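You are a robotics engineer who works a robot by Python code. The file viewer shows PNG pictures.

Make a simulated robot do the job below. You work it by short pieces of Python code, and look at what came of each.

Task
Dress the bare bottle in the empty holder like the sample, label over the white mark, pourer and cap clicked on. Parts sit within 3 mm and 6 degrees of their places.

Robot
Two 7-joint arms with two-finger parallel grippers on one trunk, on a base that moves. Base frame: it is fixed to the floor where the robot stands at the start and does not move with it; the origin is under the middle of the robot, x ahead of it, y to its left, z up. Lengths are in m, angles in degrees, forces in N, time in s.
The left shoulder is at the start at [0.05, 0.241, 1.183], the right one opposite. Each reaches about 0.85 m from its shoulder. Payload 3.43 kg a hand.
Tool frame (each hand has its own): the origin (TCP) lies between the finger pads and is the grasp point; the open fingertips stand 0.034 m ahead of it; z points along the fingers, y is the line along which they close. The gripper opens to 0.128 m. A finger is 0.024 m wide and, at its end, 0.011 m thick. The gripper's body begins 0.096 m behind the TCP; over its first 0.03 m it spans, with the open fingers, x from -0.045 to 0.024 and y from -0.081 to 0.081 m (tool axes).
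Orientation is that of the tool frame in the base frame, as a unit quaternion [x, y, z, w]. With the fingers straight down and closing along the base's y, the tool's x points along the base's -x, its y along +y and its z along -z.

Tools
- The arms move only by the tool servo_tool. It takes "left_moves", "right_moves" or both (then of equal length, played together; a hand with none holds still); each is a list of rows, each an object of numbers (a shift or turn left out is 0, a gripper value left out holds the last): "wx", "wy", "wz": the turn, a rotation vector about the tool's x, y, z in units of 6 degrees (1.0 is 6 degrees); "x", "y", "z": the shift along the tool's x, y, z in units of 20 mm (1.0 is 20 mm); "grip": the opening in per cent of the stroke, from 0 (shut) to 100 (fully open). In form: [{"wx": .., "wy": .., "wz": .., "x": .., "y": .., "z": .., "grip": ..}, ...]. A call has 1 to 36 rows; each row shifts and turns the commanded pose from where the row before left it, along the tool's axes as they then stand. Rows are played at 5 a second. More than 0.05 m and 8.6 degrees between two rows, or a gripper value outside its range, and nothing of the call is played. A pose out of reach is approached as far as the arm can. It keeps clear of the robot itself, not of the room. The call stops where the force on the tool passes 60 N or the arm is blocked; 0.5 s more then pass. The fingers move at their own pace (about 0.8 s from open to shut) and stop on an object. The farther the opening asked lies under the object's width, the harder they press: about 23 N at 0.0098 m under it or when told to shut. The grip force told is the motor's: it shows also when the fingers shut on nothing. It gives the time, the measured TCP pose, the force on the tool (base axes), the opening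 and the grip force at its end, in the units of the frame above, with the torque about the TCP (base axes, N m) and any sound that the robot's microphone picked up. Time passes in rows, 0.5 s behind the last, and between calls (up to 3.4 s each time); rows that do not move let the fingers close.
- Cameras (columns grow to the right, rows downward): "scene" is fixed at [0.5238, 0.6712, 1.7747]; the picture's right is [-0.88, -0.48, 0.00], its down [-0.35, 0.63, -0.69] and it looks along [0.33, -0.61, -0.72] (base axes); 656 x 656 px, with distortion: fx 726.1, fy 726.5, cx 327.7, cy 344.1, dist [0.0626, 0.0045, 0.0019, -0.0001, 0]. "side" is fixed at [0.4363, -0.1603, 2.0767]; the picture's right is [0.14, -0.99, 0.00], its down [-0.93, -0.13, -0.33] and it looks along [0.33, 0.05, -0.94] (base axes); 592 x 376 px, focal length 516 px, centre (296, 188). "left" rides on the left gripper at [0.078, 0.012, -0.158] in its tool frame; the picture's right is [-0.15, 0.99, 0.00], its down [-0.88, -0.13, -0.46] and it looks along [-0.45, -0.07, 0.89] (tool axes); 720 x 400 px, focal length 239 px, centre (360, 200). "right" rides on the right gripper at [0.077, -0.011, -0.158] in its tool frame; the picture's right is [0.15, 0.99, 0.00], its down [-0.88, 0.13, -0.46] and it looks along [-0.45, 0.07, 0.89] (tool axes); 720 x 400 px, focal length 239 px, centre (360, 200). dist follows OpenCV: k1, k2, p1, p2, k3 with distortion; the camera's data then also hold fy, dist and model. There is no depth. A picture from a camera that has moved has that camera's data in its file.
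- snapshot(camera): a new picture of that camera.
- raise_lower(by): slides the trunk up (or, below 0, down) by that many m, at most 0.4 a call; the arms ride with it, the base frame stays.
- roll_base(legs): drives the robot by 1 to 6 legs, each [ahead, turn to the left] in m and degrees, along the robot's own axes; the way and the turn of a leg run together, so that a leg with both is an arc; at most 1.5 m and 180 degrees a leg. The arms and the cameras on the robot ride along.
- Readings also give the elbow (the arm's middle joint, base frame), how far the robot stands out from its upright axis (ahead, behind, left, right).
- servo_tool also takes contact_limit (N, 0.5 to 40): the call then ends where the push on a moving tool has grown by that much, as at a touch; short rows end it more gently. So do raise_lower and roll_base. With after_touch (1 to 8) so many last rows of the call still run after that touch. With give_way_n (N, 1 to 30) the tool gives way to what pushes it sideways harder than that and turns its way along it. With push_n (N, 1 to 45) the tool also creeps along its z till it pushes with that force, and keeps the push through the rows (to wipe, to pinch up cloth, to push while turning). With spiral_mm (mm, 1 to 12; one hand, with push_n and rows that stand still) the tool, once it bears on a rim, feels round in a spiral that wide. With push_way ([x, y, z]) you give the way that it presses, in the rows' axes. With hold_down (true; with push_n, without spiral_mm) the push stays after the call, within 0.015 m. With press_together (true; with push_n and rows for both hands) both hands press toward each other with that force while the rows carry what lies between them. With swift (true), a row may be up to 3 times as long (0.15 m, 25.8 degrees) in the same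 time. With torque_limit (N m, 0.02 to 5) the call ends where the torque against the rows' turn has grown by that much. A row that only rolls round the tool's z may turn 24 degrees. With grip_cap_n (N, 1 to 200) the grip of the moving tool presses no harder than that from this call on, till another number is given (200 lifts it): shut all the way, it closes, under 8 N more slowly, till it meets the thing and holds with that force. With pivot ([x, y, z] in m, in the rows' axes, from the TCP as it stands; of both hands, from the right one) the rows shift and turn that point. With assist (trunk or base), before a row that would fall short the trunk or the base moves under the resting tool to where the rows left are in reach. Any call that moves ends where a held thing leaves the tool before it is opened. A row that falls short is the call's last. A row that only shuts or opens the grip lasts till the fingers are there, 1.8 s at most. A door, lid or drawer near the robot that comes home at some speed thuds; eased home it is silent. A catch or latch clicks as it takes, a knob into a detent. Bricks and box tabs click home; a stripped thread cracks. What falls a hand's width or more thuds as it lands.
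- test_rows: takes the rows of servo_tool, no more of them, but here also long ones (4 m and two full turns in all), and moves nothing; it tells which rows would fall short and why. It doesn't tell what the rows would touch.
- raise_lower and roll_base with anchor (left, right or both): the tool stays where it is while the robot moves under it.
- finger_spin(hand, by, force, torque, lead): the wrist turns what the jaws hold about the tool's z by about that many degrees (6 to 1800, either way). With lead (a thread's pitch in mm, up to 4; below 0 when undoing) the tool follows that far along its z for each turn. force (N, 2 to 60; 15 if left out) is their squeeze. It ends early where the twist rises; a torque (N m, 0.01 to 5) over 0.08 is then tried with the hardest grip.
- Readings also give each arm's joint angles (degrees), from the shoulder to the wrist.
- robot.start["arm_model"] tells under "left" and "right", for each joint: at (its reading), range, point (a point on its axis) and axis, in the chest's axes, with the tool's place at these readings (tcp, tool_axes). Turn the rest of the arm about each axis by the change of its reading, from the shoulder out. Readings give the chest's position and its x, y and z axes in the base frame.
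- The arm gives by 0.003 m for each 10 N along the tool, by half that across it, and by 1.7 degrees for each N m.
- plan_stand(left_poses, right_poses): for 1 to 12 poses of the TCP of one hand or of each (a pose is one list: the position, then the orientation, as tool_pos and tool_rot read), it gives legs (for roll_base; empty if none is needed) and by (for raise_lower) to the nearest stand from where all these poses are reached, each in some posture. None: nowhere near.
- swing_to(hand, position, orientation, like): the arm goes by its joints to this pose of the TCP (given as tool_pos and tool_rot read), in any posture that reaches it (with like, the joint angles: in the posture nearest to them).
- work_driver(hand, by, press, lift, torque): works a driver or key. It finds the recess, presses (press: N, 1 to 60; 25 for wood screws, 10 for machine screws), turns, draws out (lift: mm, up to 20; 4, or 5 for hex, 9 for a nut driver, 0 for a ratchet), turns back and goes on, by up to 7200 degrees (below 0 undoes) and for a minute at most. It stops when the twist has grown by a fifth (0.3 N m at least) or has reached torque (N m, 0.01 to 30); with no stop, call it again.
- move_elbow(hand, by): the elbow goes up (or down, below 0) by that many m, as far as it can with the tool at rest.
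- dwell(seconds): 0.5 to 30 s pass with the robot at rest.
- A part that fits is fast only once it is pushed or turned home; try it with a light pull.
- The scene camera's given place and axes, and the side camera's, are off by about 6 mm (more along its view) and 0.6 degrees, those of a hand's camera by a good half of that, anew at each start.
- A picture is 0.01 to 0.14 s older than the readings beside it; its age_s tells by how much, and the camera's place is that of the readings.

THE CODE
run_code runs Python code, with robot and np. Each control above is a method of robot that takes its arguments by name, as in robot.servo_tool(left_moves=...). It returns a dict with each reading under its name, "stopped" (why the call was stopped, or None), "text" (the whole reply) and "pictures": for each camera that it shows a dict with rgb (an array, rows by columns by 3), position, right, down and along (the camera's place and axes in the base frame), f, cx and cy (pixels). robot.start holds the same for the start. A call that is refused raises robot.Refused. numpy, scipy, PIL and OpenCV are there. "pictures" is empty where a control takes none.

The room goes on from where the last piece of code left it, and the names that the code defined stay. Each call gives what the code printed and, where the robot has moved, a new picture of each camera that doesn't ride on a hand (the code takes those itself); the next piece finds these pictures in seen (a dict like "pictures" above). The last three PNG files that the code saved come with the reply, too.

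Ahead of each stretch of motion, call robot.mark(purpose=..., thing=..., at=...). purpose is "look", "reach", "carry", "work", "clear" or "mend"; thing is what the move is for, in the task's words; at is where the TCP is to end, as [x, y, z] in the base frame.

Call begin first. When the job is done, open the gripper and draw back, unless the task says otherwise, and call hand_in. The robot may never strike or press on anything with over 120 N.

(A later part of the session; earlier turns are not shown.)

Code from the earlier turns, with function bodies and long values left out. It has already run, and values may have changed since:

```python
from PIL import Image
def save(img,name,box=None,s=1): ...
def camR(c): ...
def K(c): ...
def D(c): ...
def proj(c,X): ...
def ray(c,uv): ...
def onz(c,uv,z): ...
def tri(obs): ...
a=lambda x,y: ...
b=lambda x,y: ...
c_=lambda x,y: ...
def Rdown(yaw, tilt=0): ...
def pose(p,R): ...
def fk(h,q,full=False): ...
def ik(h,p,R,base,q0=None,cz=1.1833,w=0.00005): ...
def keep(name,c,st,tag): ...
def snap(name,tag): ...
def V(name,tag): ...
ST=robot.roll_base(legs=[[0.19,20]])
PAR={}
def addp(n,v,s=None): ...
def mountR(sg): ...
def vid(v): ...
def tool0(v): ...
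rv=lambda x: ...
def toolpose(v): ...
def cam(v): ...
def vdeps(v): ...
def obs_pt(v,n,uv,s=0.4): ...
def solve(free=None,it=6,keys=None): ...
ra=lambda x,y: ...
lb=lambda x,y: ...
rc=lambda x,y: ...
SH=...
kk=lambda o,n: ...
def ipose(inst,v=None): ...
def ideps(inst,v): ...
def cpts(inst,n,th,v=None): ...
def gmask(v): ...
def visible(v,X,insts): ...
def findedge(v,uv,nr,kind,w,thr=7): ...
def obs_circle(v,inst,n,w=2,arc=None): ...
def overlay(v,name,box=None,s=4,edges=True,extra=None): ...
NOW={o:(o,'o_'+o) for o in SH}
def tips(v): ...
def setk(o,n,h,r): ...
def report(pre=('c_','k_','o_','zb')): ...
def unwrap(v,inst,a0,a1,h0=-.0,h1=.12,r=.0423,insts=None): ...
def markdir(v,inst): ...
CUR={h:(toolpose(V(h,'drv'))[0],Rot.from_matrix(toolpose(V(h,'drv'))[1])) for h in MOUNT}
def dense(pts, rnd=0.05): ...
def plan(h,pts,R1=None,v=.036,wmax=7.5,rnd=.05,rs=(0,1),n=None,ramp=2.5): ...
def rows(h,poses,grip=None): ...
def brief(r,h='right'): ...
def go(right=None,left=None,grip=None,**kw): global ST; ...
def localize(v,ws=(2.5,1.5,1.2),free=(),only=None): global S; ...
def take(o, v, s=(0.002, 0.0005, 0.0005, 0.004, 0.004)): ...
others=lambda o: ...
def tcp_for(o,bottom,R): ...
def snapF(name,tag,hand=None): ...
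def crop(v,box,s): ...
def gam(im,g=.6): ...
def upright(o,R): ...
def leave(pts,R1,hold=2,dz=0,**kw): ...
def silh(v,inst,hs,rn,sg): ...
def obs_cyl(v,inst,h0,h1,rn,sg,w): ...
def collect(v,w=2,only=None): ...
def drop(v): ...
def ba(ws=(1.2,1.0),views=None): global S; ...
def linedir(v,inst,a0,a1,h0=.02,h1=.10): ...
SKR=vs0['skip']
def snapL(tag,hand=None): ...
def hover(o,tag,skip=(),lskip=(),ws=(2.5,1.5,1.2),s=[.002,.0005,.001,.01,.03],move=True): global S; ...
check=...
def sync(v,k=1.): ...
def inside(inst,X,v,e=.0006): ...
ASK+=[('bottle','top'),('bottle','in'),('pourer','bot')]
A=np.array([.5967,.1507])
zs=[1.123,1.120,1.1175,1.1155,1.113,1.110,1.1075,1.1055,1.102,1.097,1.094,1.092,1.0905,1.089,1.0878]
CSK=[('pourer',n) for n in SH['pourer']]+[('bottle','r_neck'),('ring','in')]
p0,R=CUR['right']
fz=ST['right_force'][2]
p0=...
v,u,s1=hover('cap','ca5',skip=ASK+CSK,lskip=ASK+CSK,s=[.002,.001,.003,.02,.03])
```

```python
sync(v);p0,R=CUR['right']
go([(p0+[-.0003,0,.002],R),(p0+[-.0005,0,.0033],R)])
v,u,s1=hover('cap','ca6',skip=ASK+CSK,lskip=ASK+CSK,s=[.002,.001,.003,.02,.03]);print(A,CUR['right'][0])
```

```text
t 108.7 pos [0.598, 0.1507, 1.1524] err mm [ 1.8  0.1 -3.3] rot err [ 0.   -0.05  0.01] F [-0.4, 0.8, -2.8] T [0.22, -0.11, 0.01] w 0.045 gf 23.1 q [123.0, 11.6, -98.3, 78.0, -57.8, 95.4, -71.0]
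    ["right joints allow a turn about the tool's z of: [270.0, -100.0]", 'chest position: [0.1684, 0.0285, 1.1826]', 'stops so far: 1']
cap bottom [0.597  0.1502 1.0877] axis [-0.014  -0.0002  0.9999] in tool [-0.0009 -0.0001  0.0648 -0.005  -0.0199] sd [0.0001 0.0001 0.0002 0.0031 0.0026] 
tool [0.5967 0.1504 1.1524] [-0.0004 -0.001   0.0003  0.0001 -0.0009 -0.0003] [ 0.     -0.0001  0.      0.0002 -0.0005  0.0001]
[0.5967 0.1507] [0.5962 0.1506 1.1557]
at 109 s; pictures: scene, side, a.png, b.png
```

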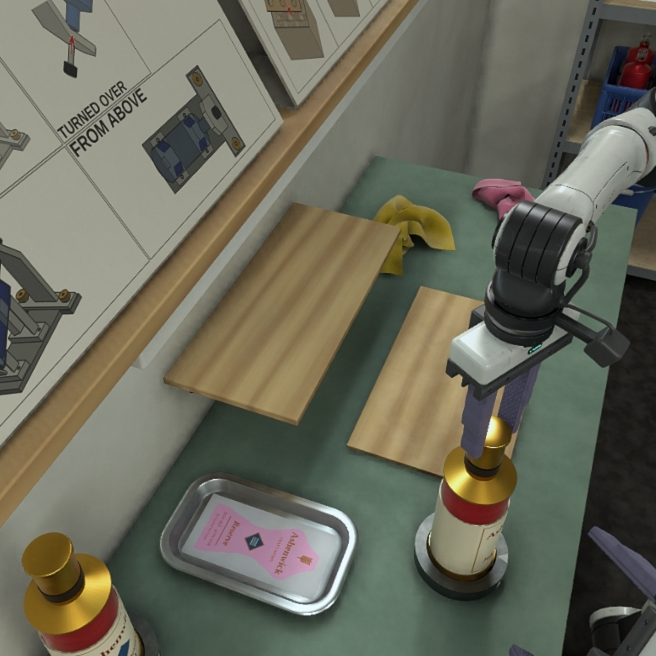

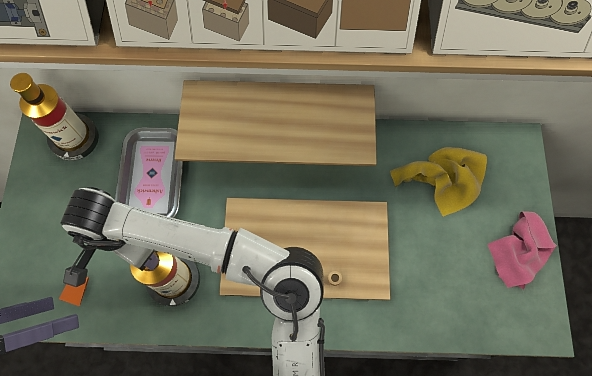

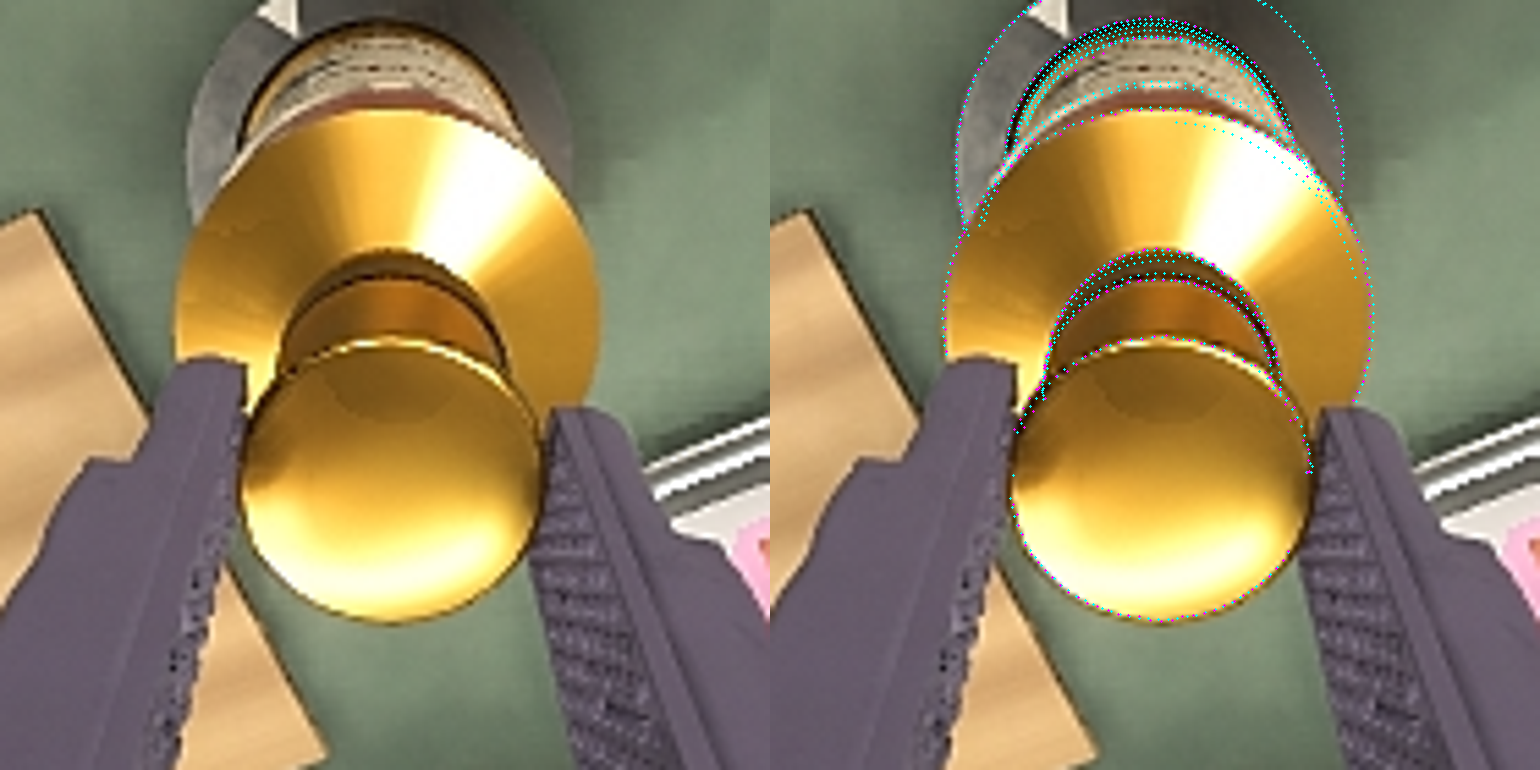

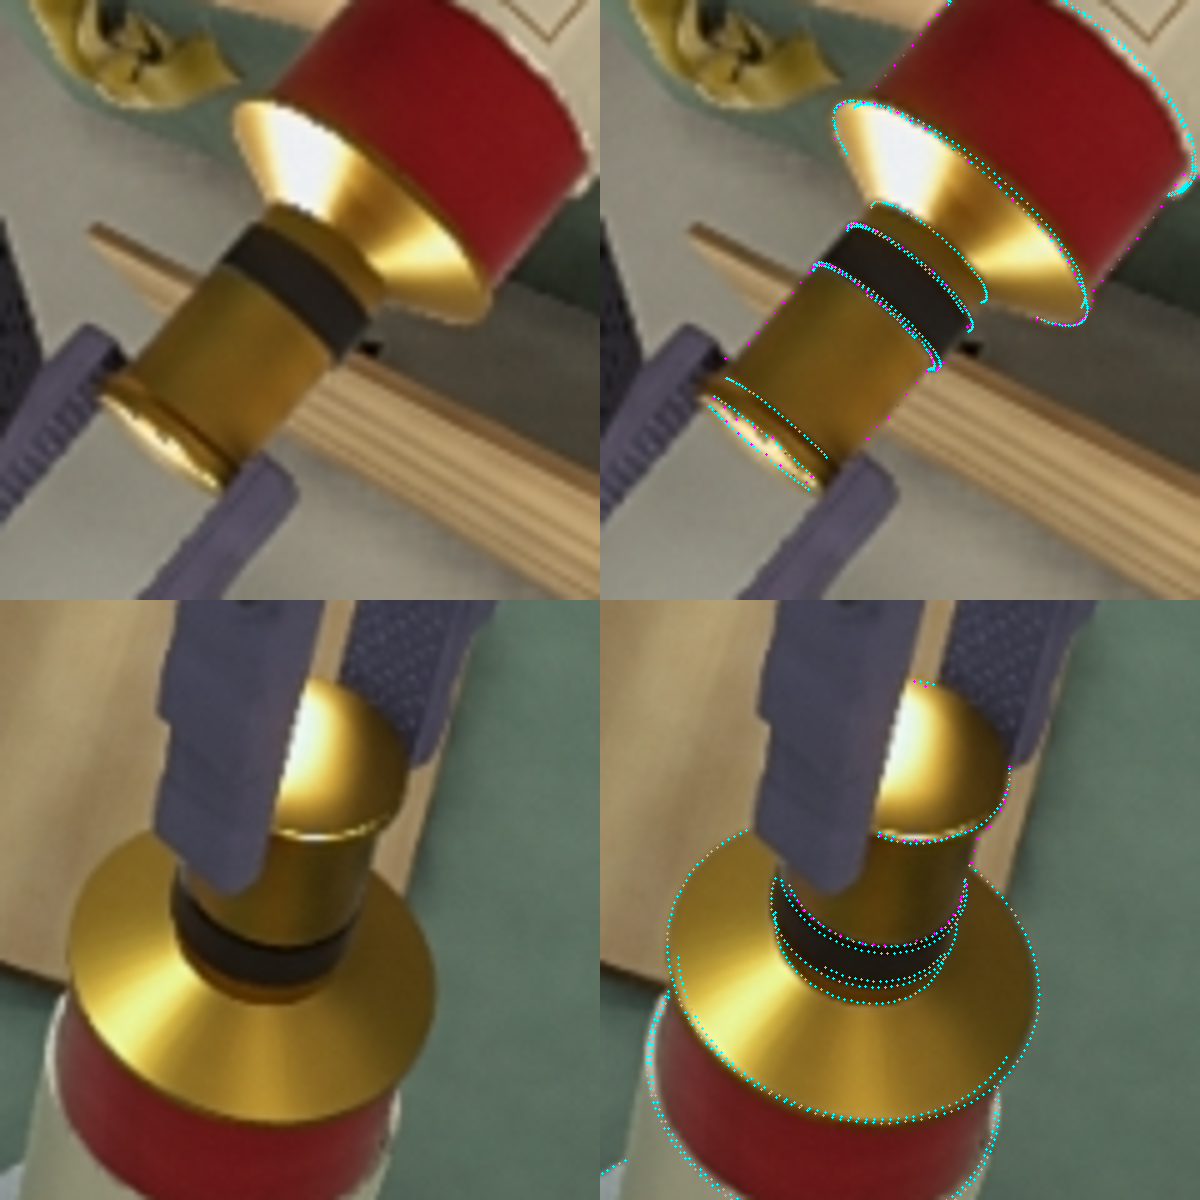

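```python
sync(v);p0=CUR['right'][0].copy()
ps=leave([[p0[0],p0[1],1.225],[.51,-.05,1.225]],None,hold=1,rnd=.035)
t=robot.test_rows(right_moves=rows('right',ps))['text'];print(t)
robot.mark(purpose='clear',thing='cap',at=[.51,-.05,1.225])
go(ps,grip={0:.075,1:.128})
addp('a_cap',[*A,1.0876,0,0],[.002,.002,.002,.03,.03]);NOW['cap']=('cap','a_cap');NOW.pop('pourer')
u,s1,s2=check('end',['a_cap','a_ring','a_cone','b_bottle','a_sleeve'],skip=CSK)
print('holder',PAR['o_holder'])
print('frame line',linedir(u,NOW['sleeve'],115,135,.03,.07),linedir(s1,NOW['sleeve'],115,135,.03,.07),linedir(s2,NOW['sleeve'],253,275,.03,.07),'mark',markdir(s2,NOW['holder']))
for o in('sleeve','cone','ring','cap'): print(o,'ours',round((PAR['a_'+o][2]-PAR['o_holder'][2])*1e3,1),'sample',round((PAR['s_'+o][2]-PAR['s_holder'][2])*1e3,1))
v=snap('right','end');save(v['rgb'],'a.png',(300,60,720,300),3.5)
Image.fromarray(np.hstack([crop(u,(270,50,460,240),4),crop(s2,(120,225,215,320),8)])).save('c.png')
```

```text
every row is in reach
t 111.8 pos [0.5119, -0.0505, 1.2251] err mm [ 1.9 -0.5  0.1] rot err [-0.25  0.12 -0.13] F [-0.1, -0.3, 0.9] T [0.02, 0.01, 0.0] w 0.1279 gf 0.1 q [137.9, 45.3, -90.4, 110.4, -44.5, 107.9, -64.1]
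    ["right joints allow a turn about the tool's z of: [250.0, -110.0]", 'chest position: [0.1683, 0.0285, 1.1826]', 'stops so far: 1']
a_cap [ 596.5  149.8 1088.1  -11.6   -4.5] [0.1 0.2 0.2 4.  3.5]
a_ring [ 596.8  150.6 1073.7] [0.1 0.2 0.2]
a_cone [ 596.4  150.5 1052.4   10.5   -0.3] [0.1 0.1 0.2 3.4 3.6]
b_bottle [596.2 151.2 866.4] [0.2 0.3 2. ]
a_sleeve [596.5 151.2 884.1] [0.1 0.1 0.3]
holder [0.5958 0.1504 0.85  ]
frame line 127.1 126.7 268.0 mark 193.8
sleeve ours 34.0 sample 33.9
cone ours 202.4 sample 202.3
ring ours 223.6 sample 223.1
cap ours 238.1 sample 238.4
at 112 s; pictures: scene, side, b.png, a.png, c.png
```

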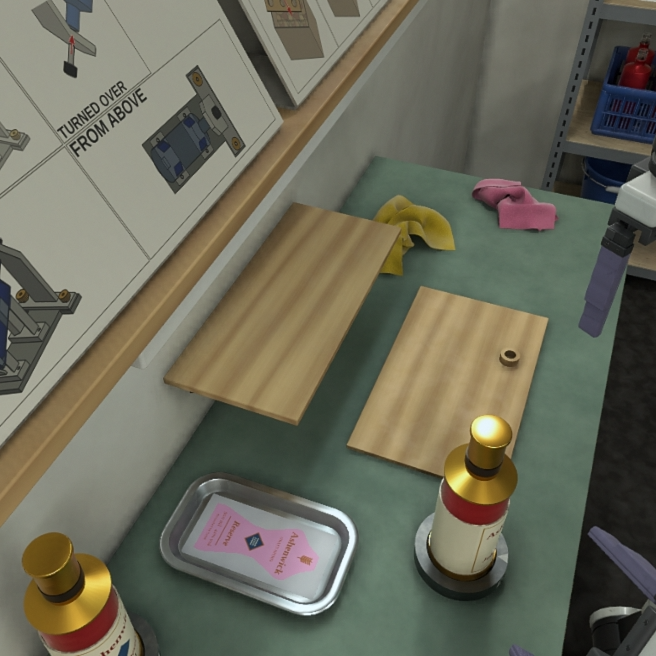

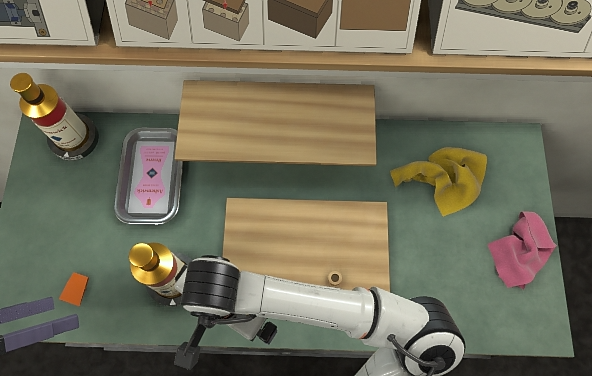

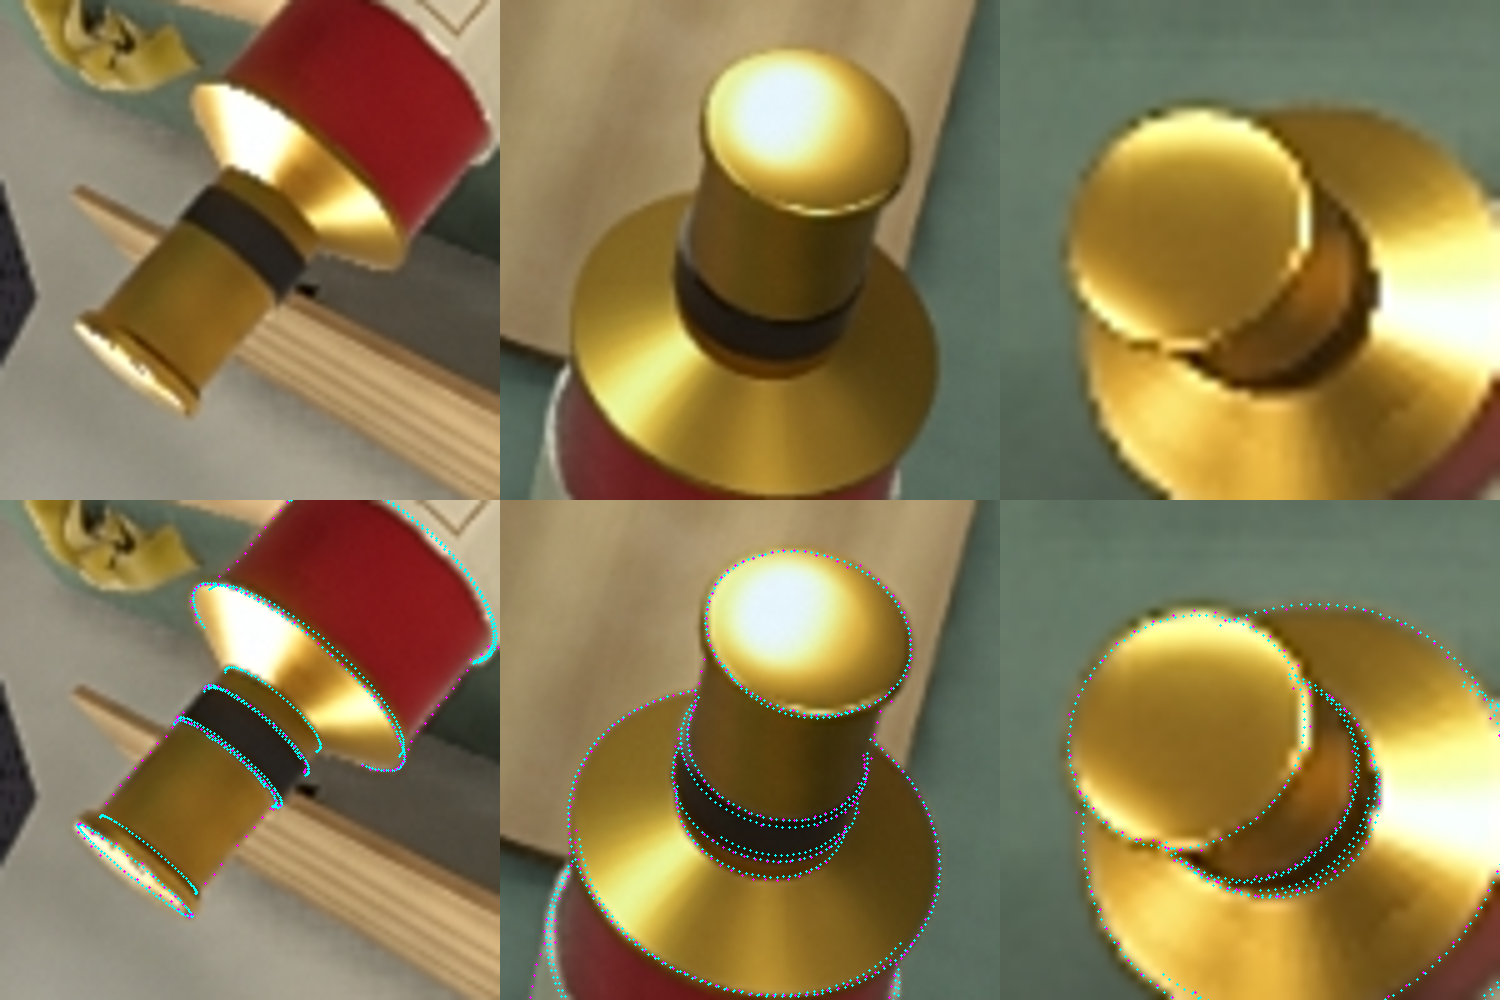

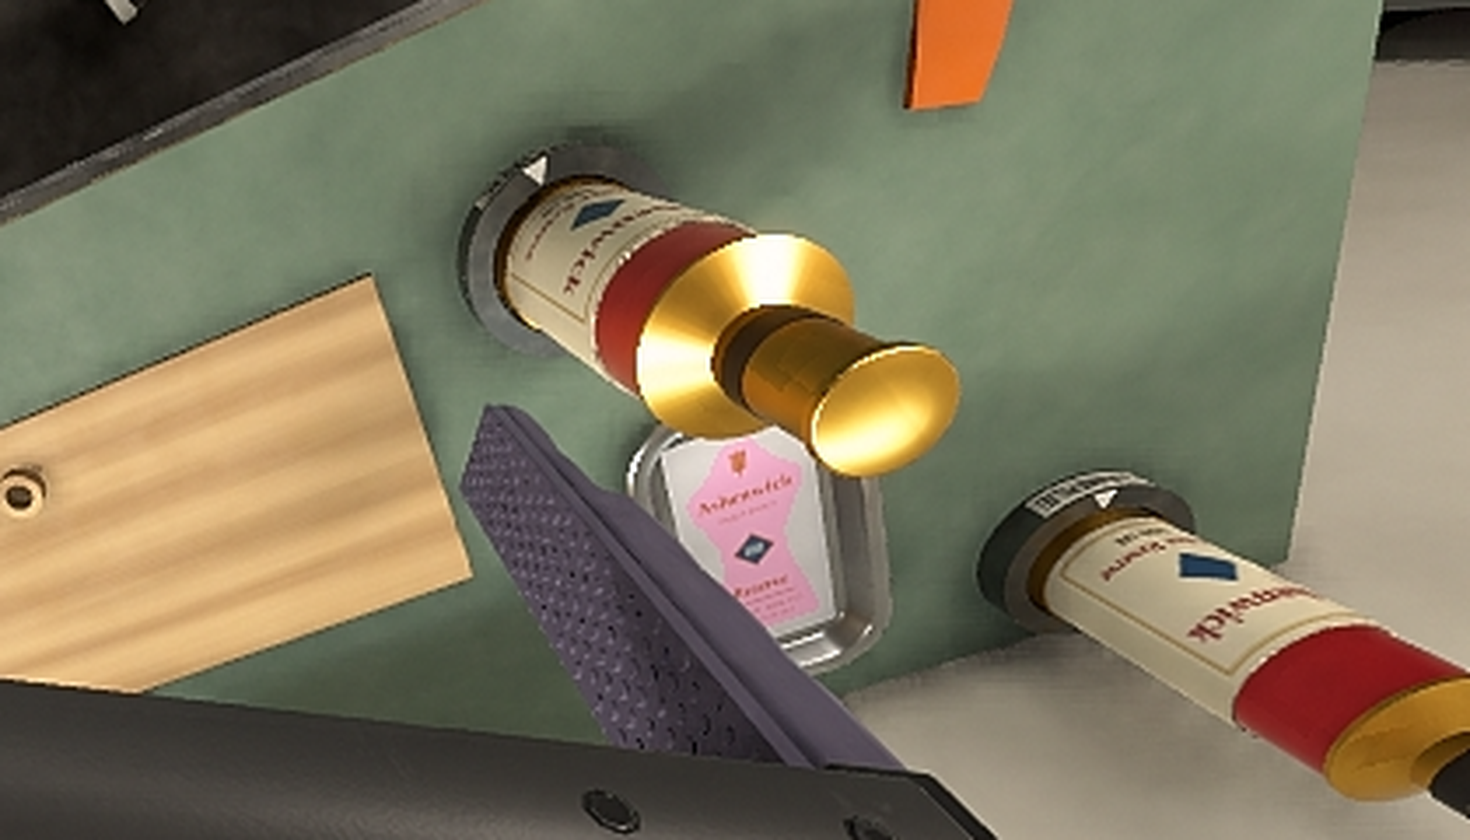

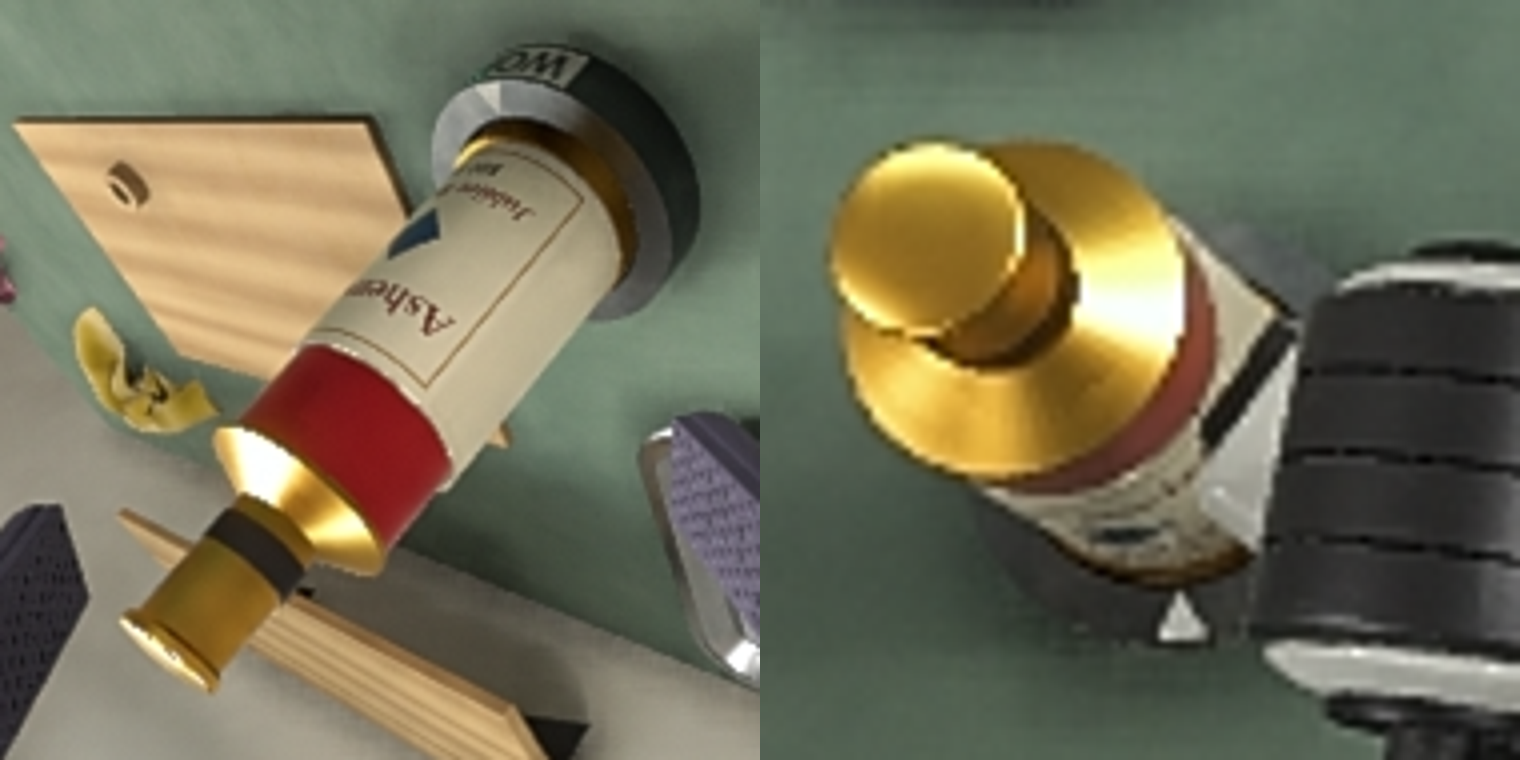

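```python
v['insts']=list(NOW.values());v['skip']=SKR+ASK+CSK;localize(v)
e=linedir(v,NOW['sleeve'],253,275,.03,.07);print('far frame line',e,'label middle',(e+126.9)/2,'mark',markdir(v,NOW['holder']))
```

```text
tool [ 0.5107 -0.0507  1.226 ] -cur [ 0.7 -0.7  1. ] [-0.11  0.2  -0.04] sd [0.2 0.2 0.2 0.6 0.6 0.6] corr [-0.4  0.1  0.5  1.1  0.6  0.2]
far frame line 261.4 label middle 194.14999999999998 mark 194.3
at 112 s; pictures: none, as the robot has not moved
```

Request:
hand_in()

```text
Handed in.
```

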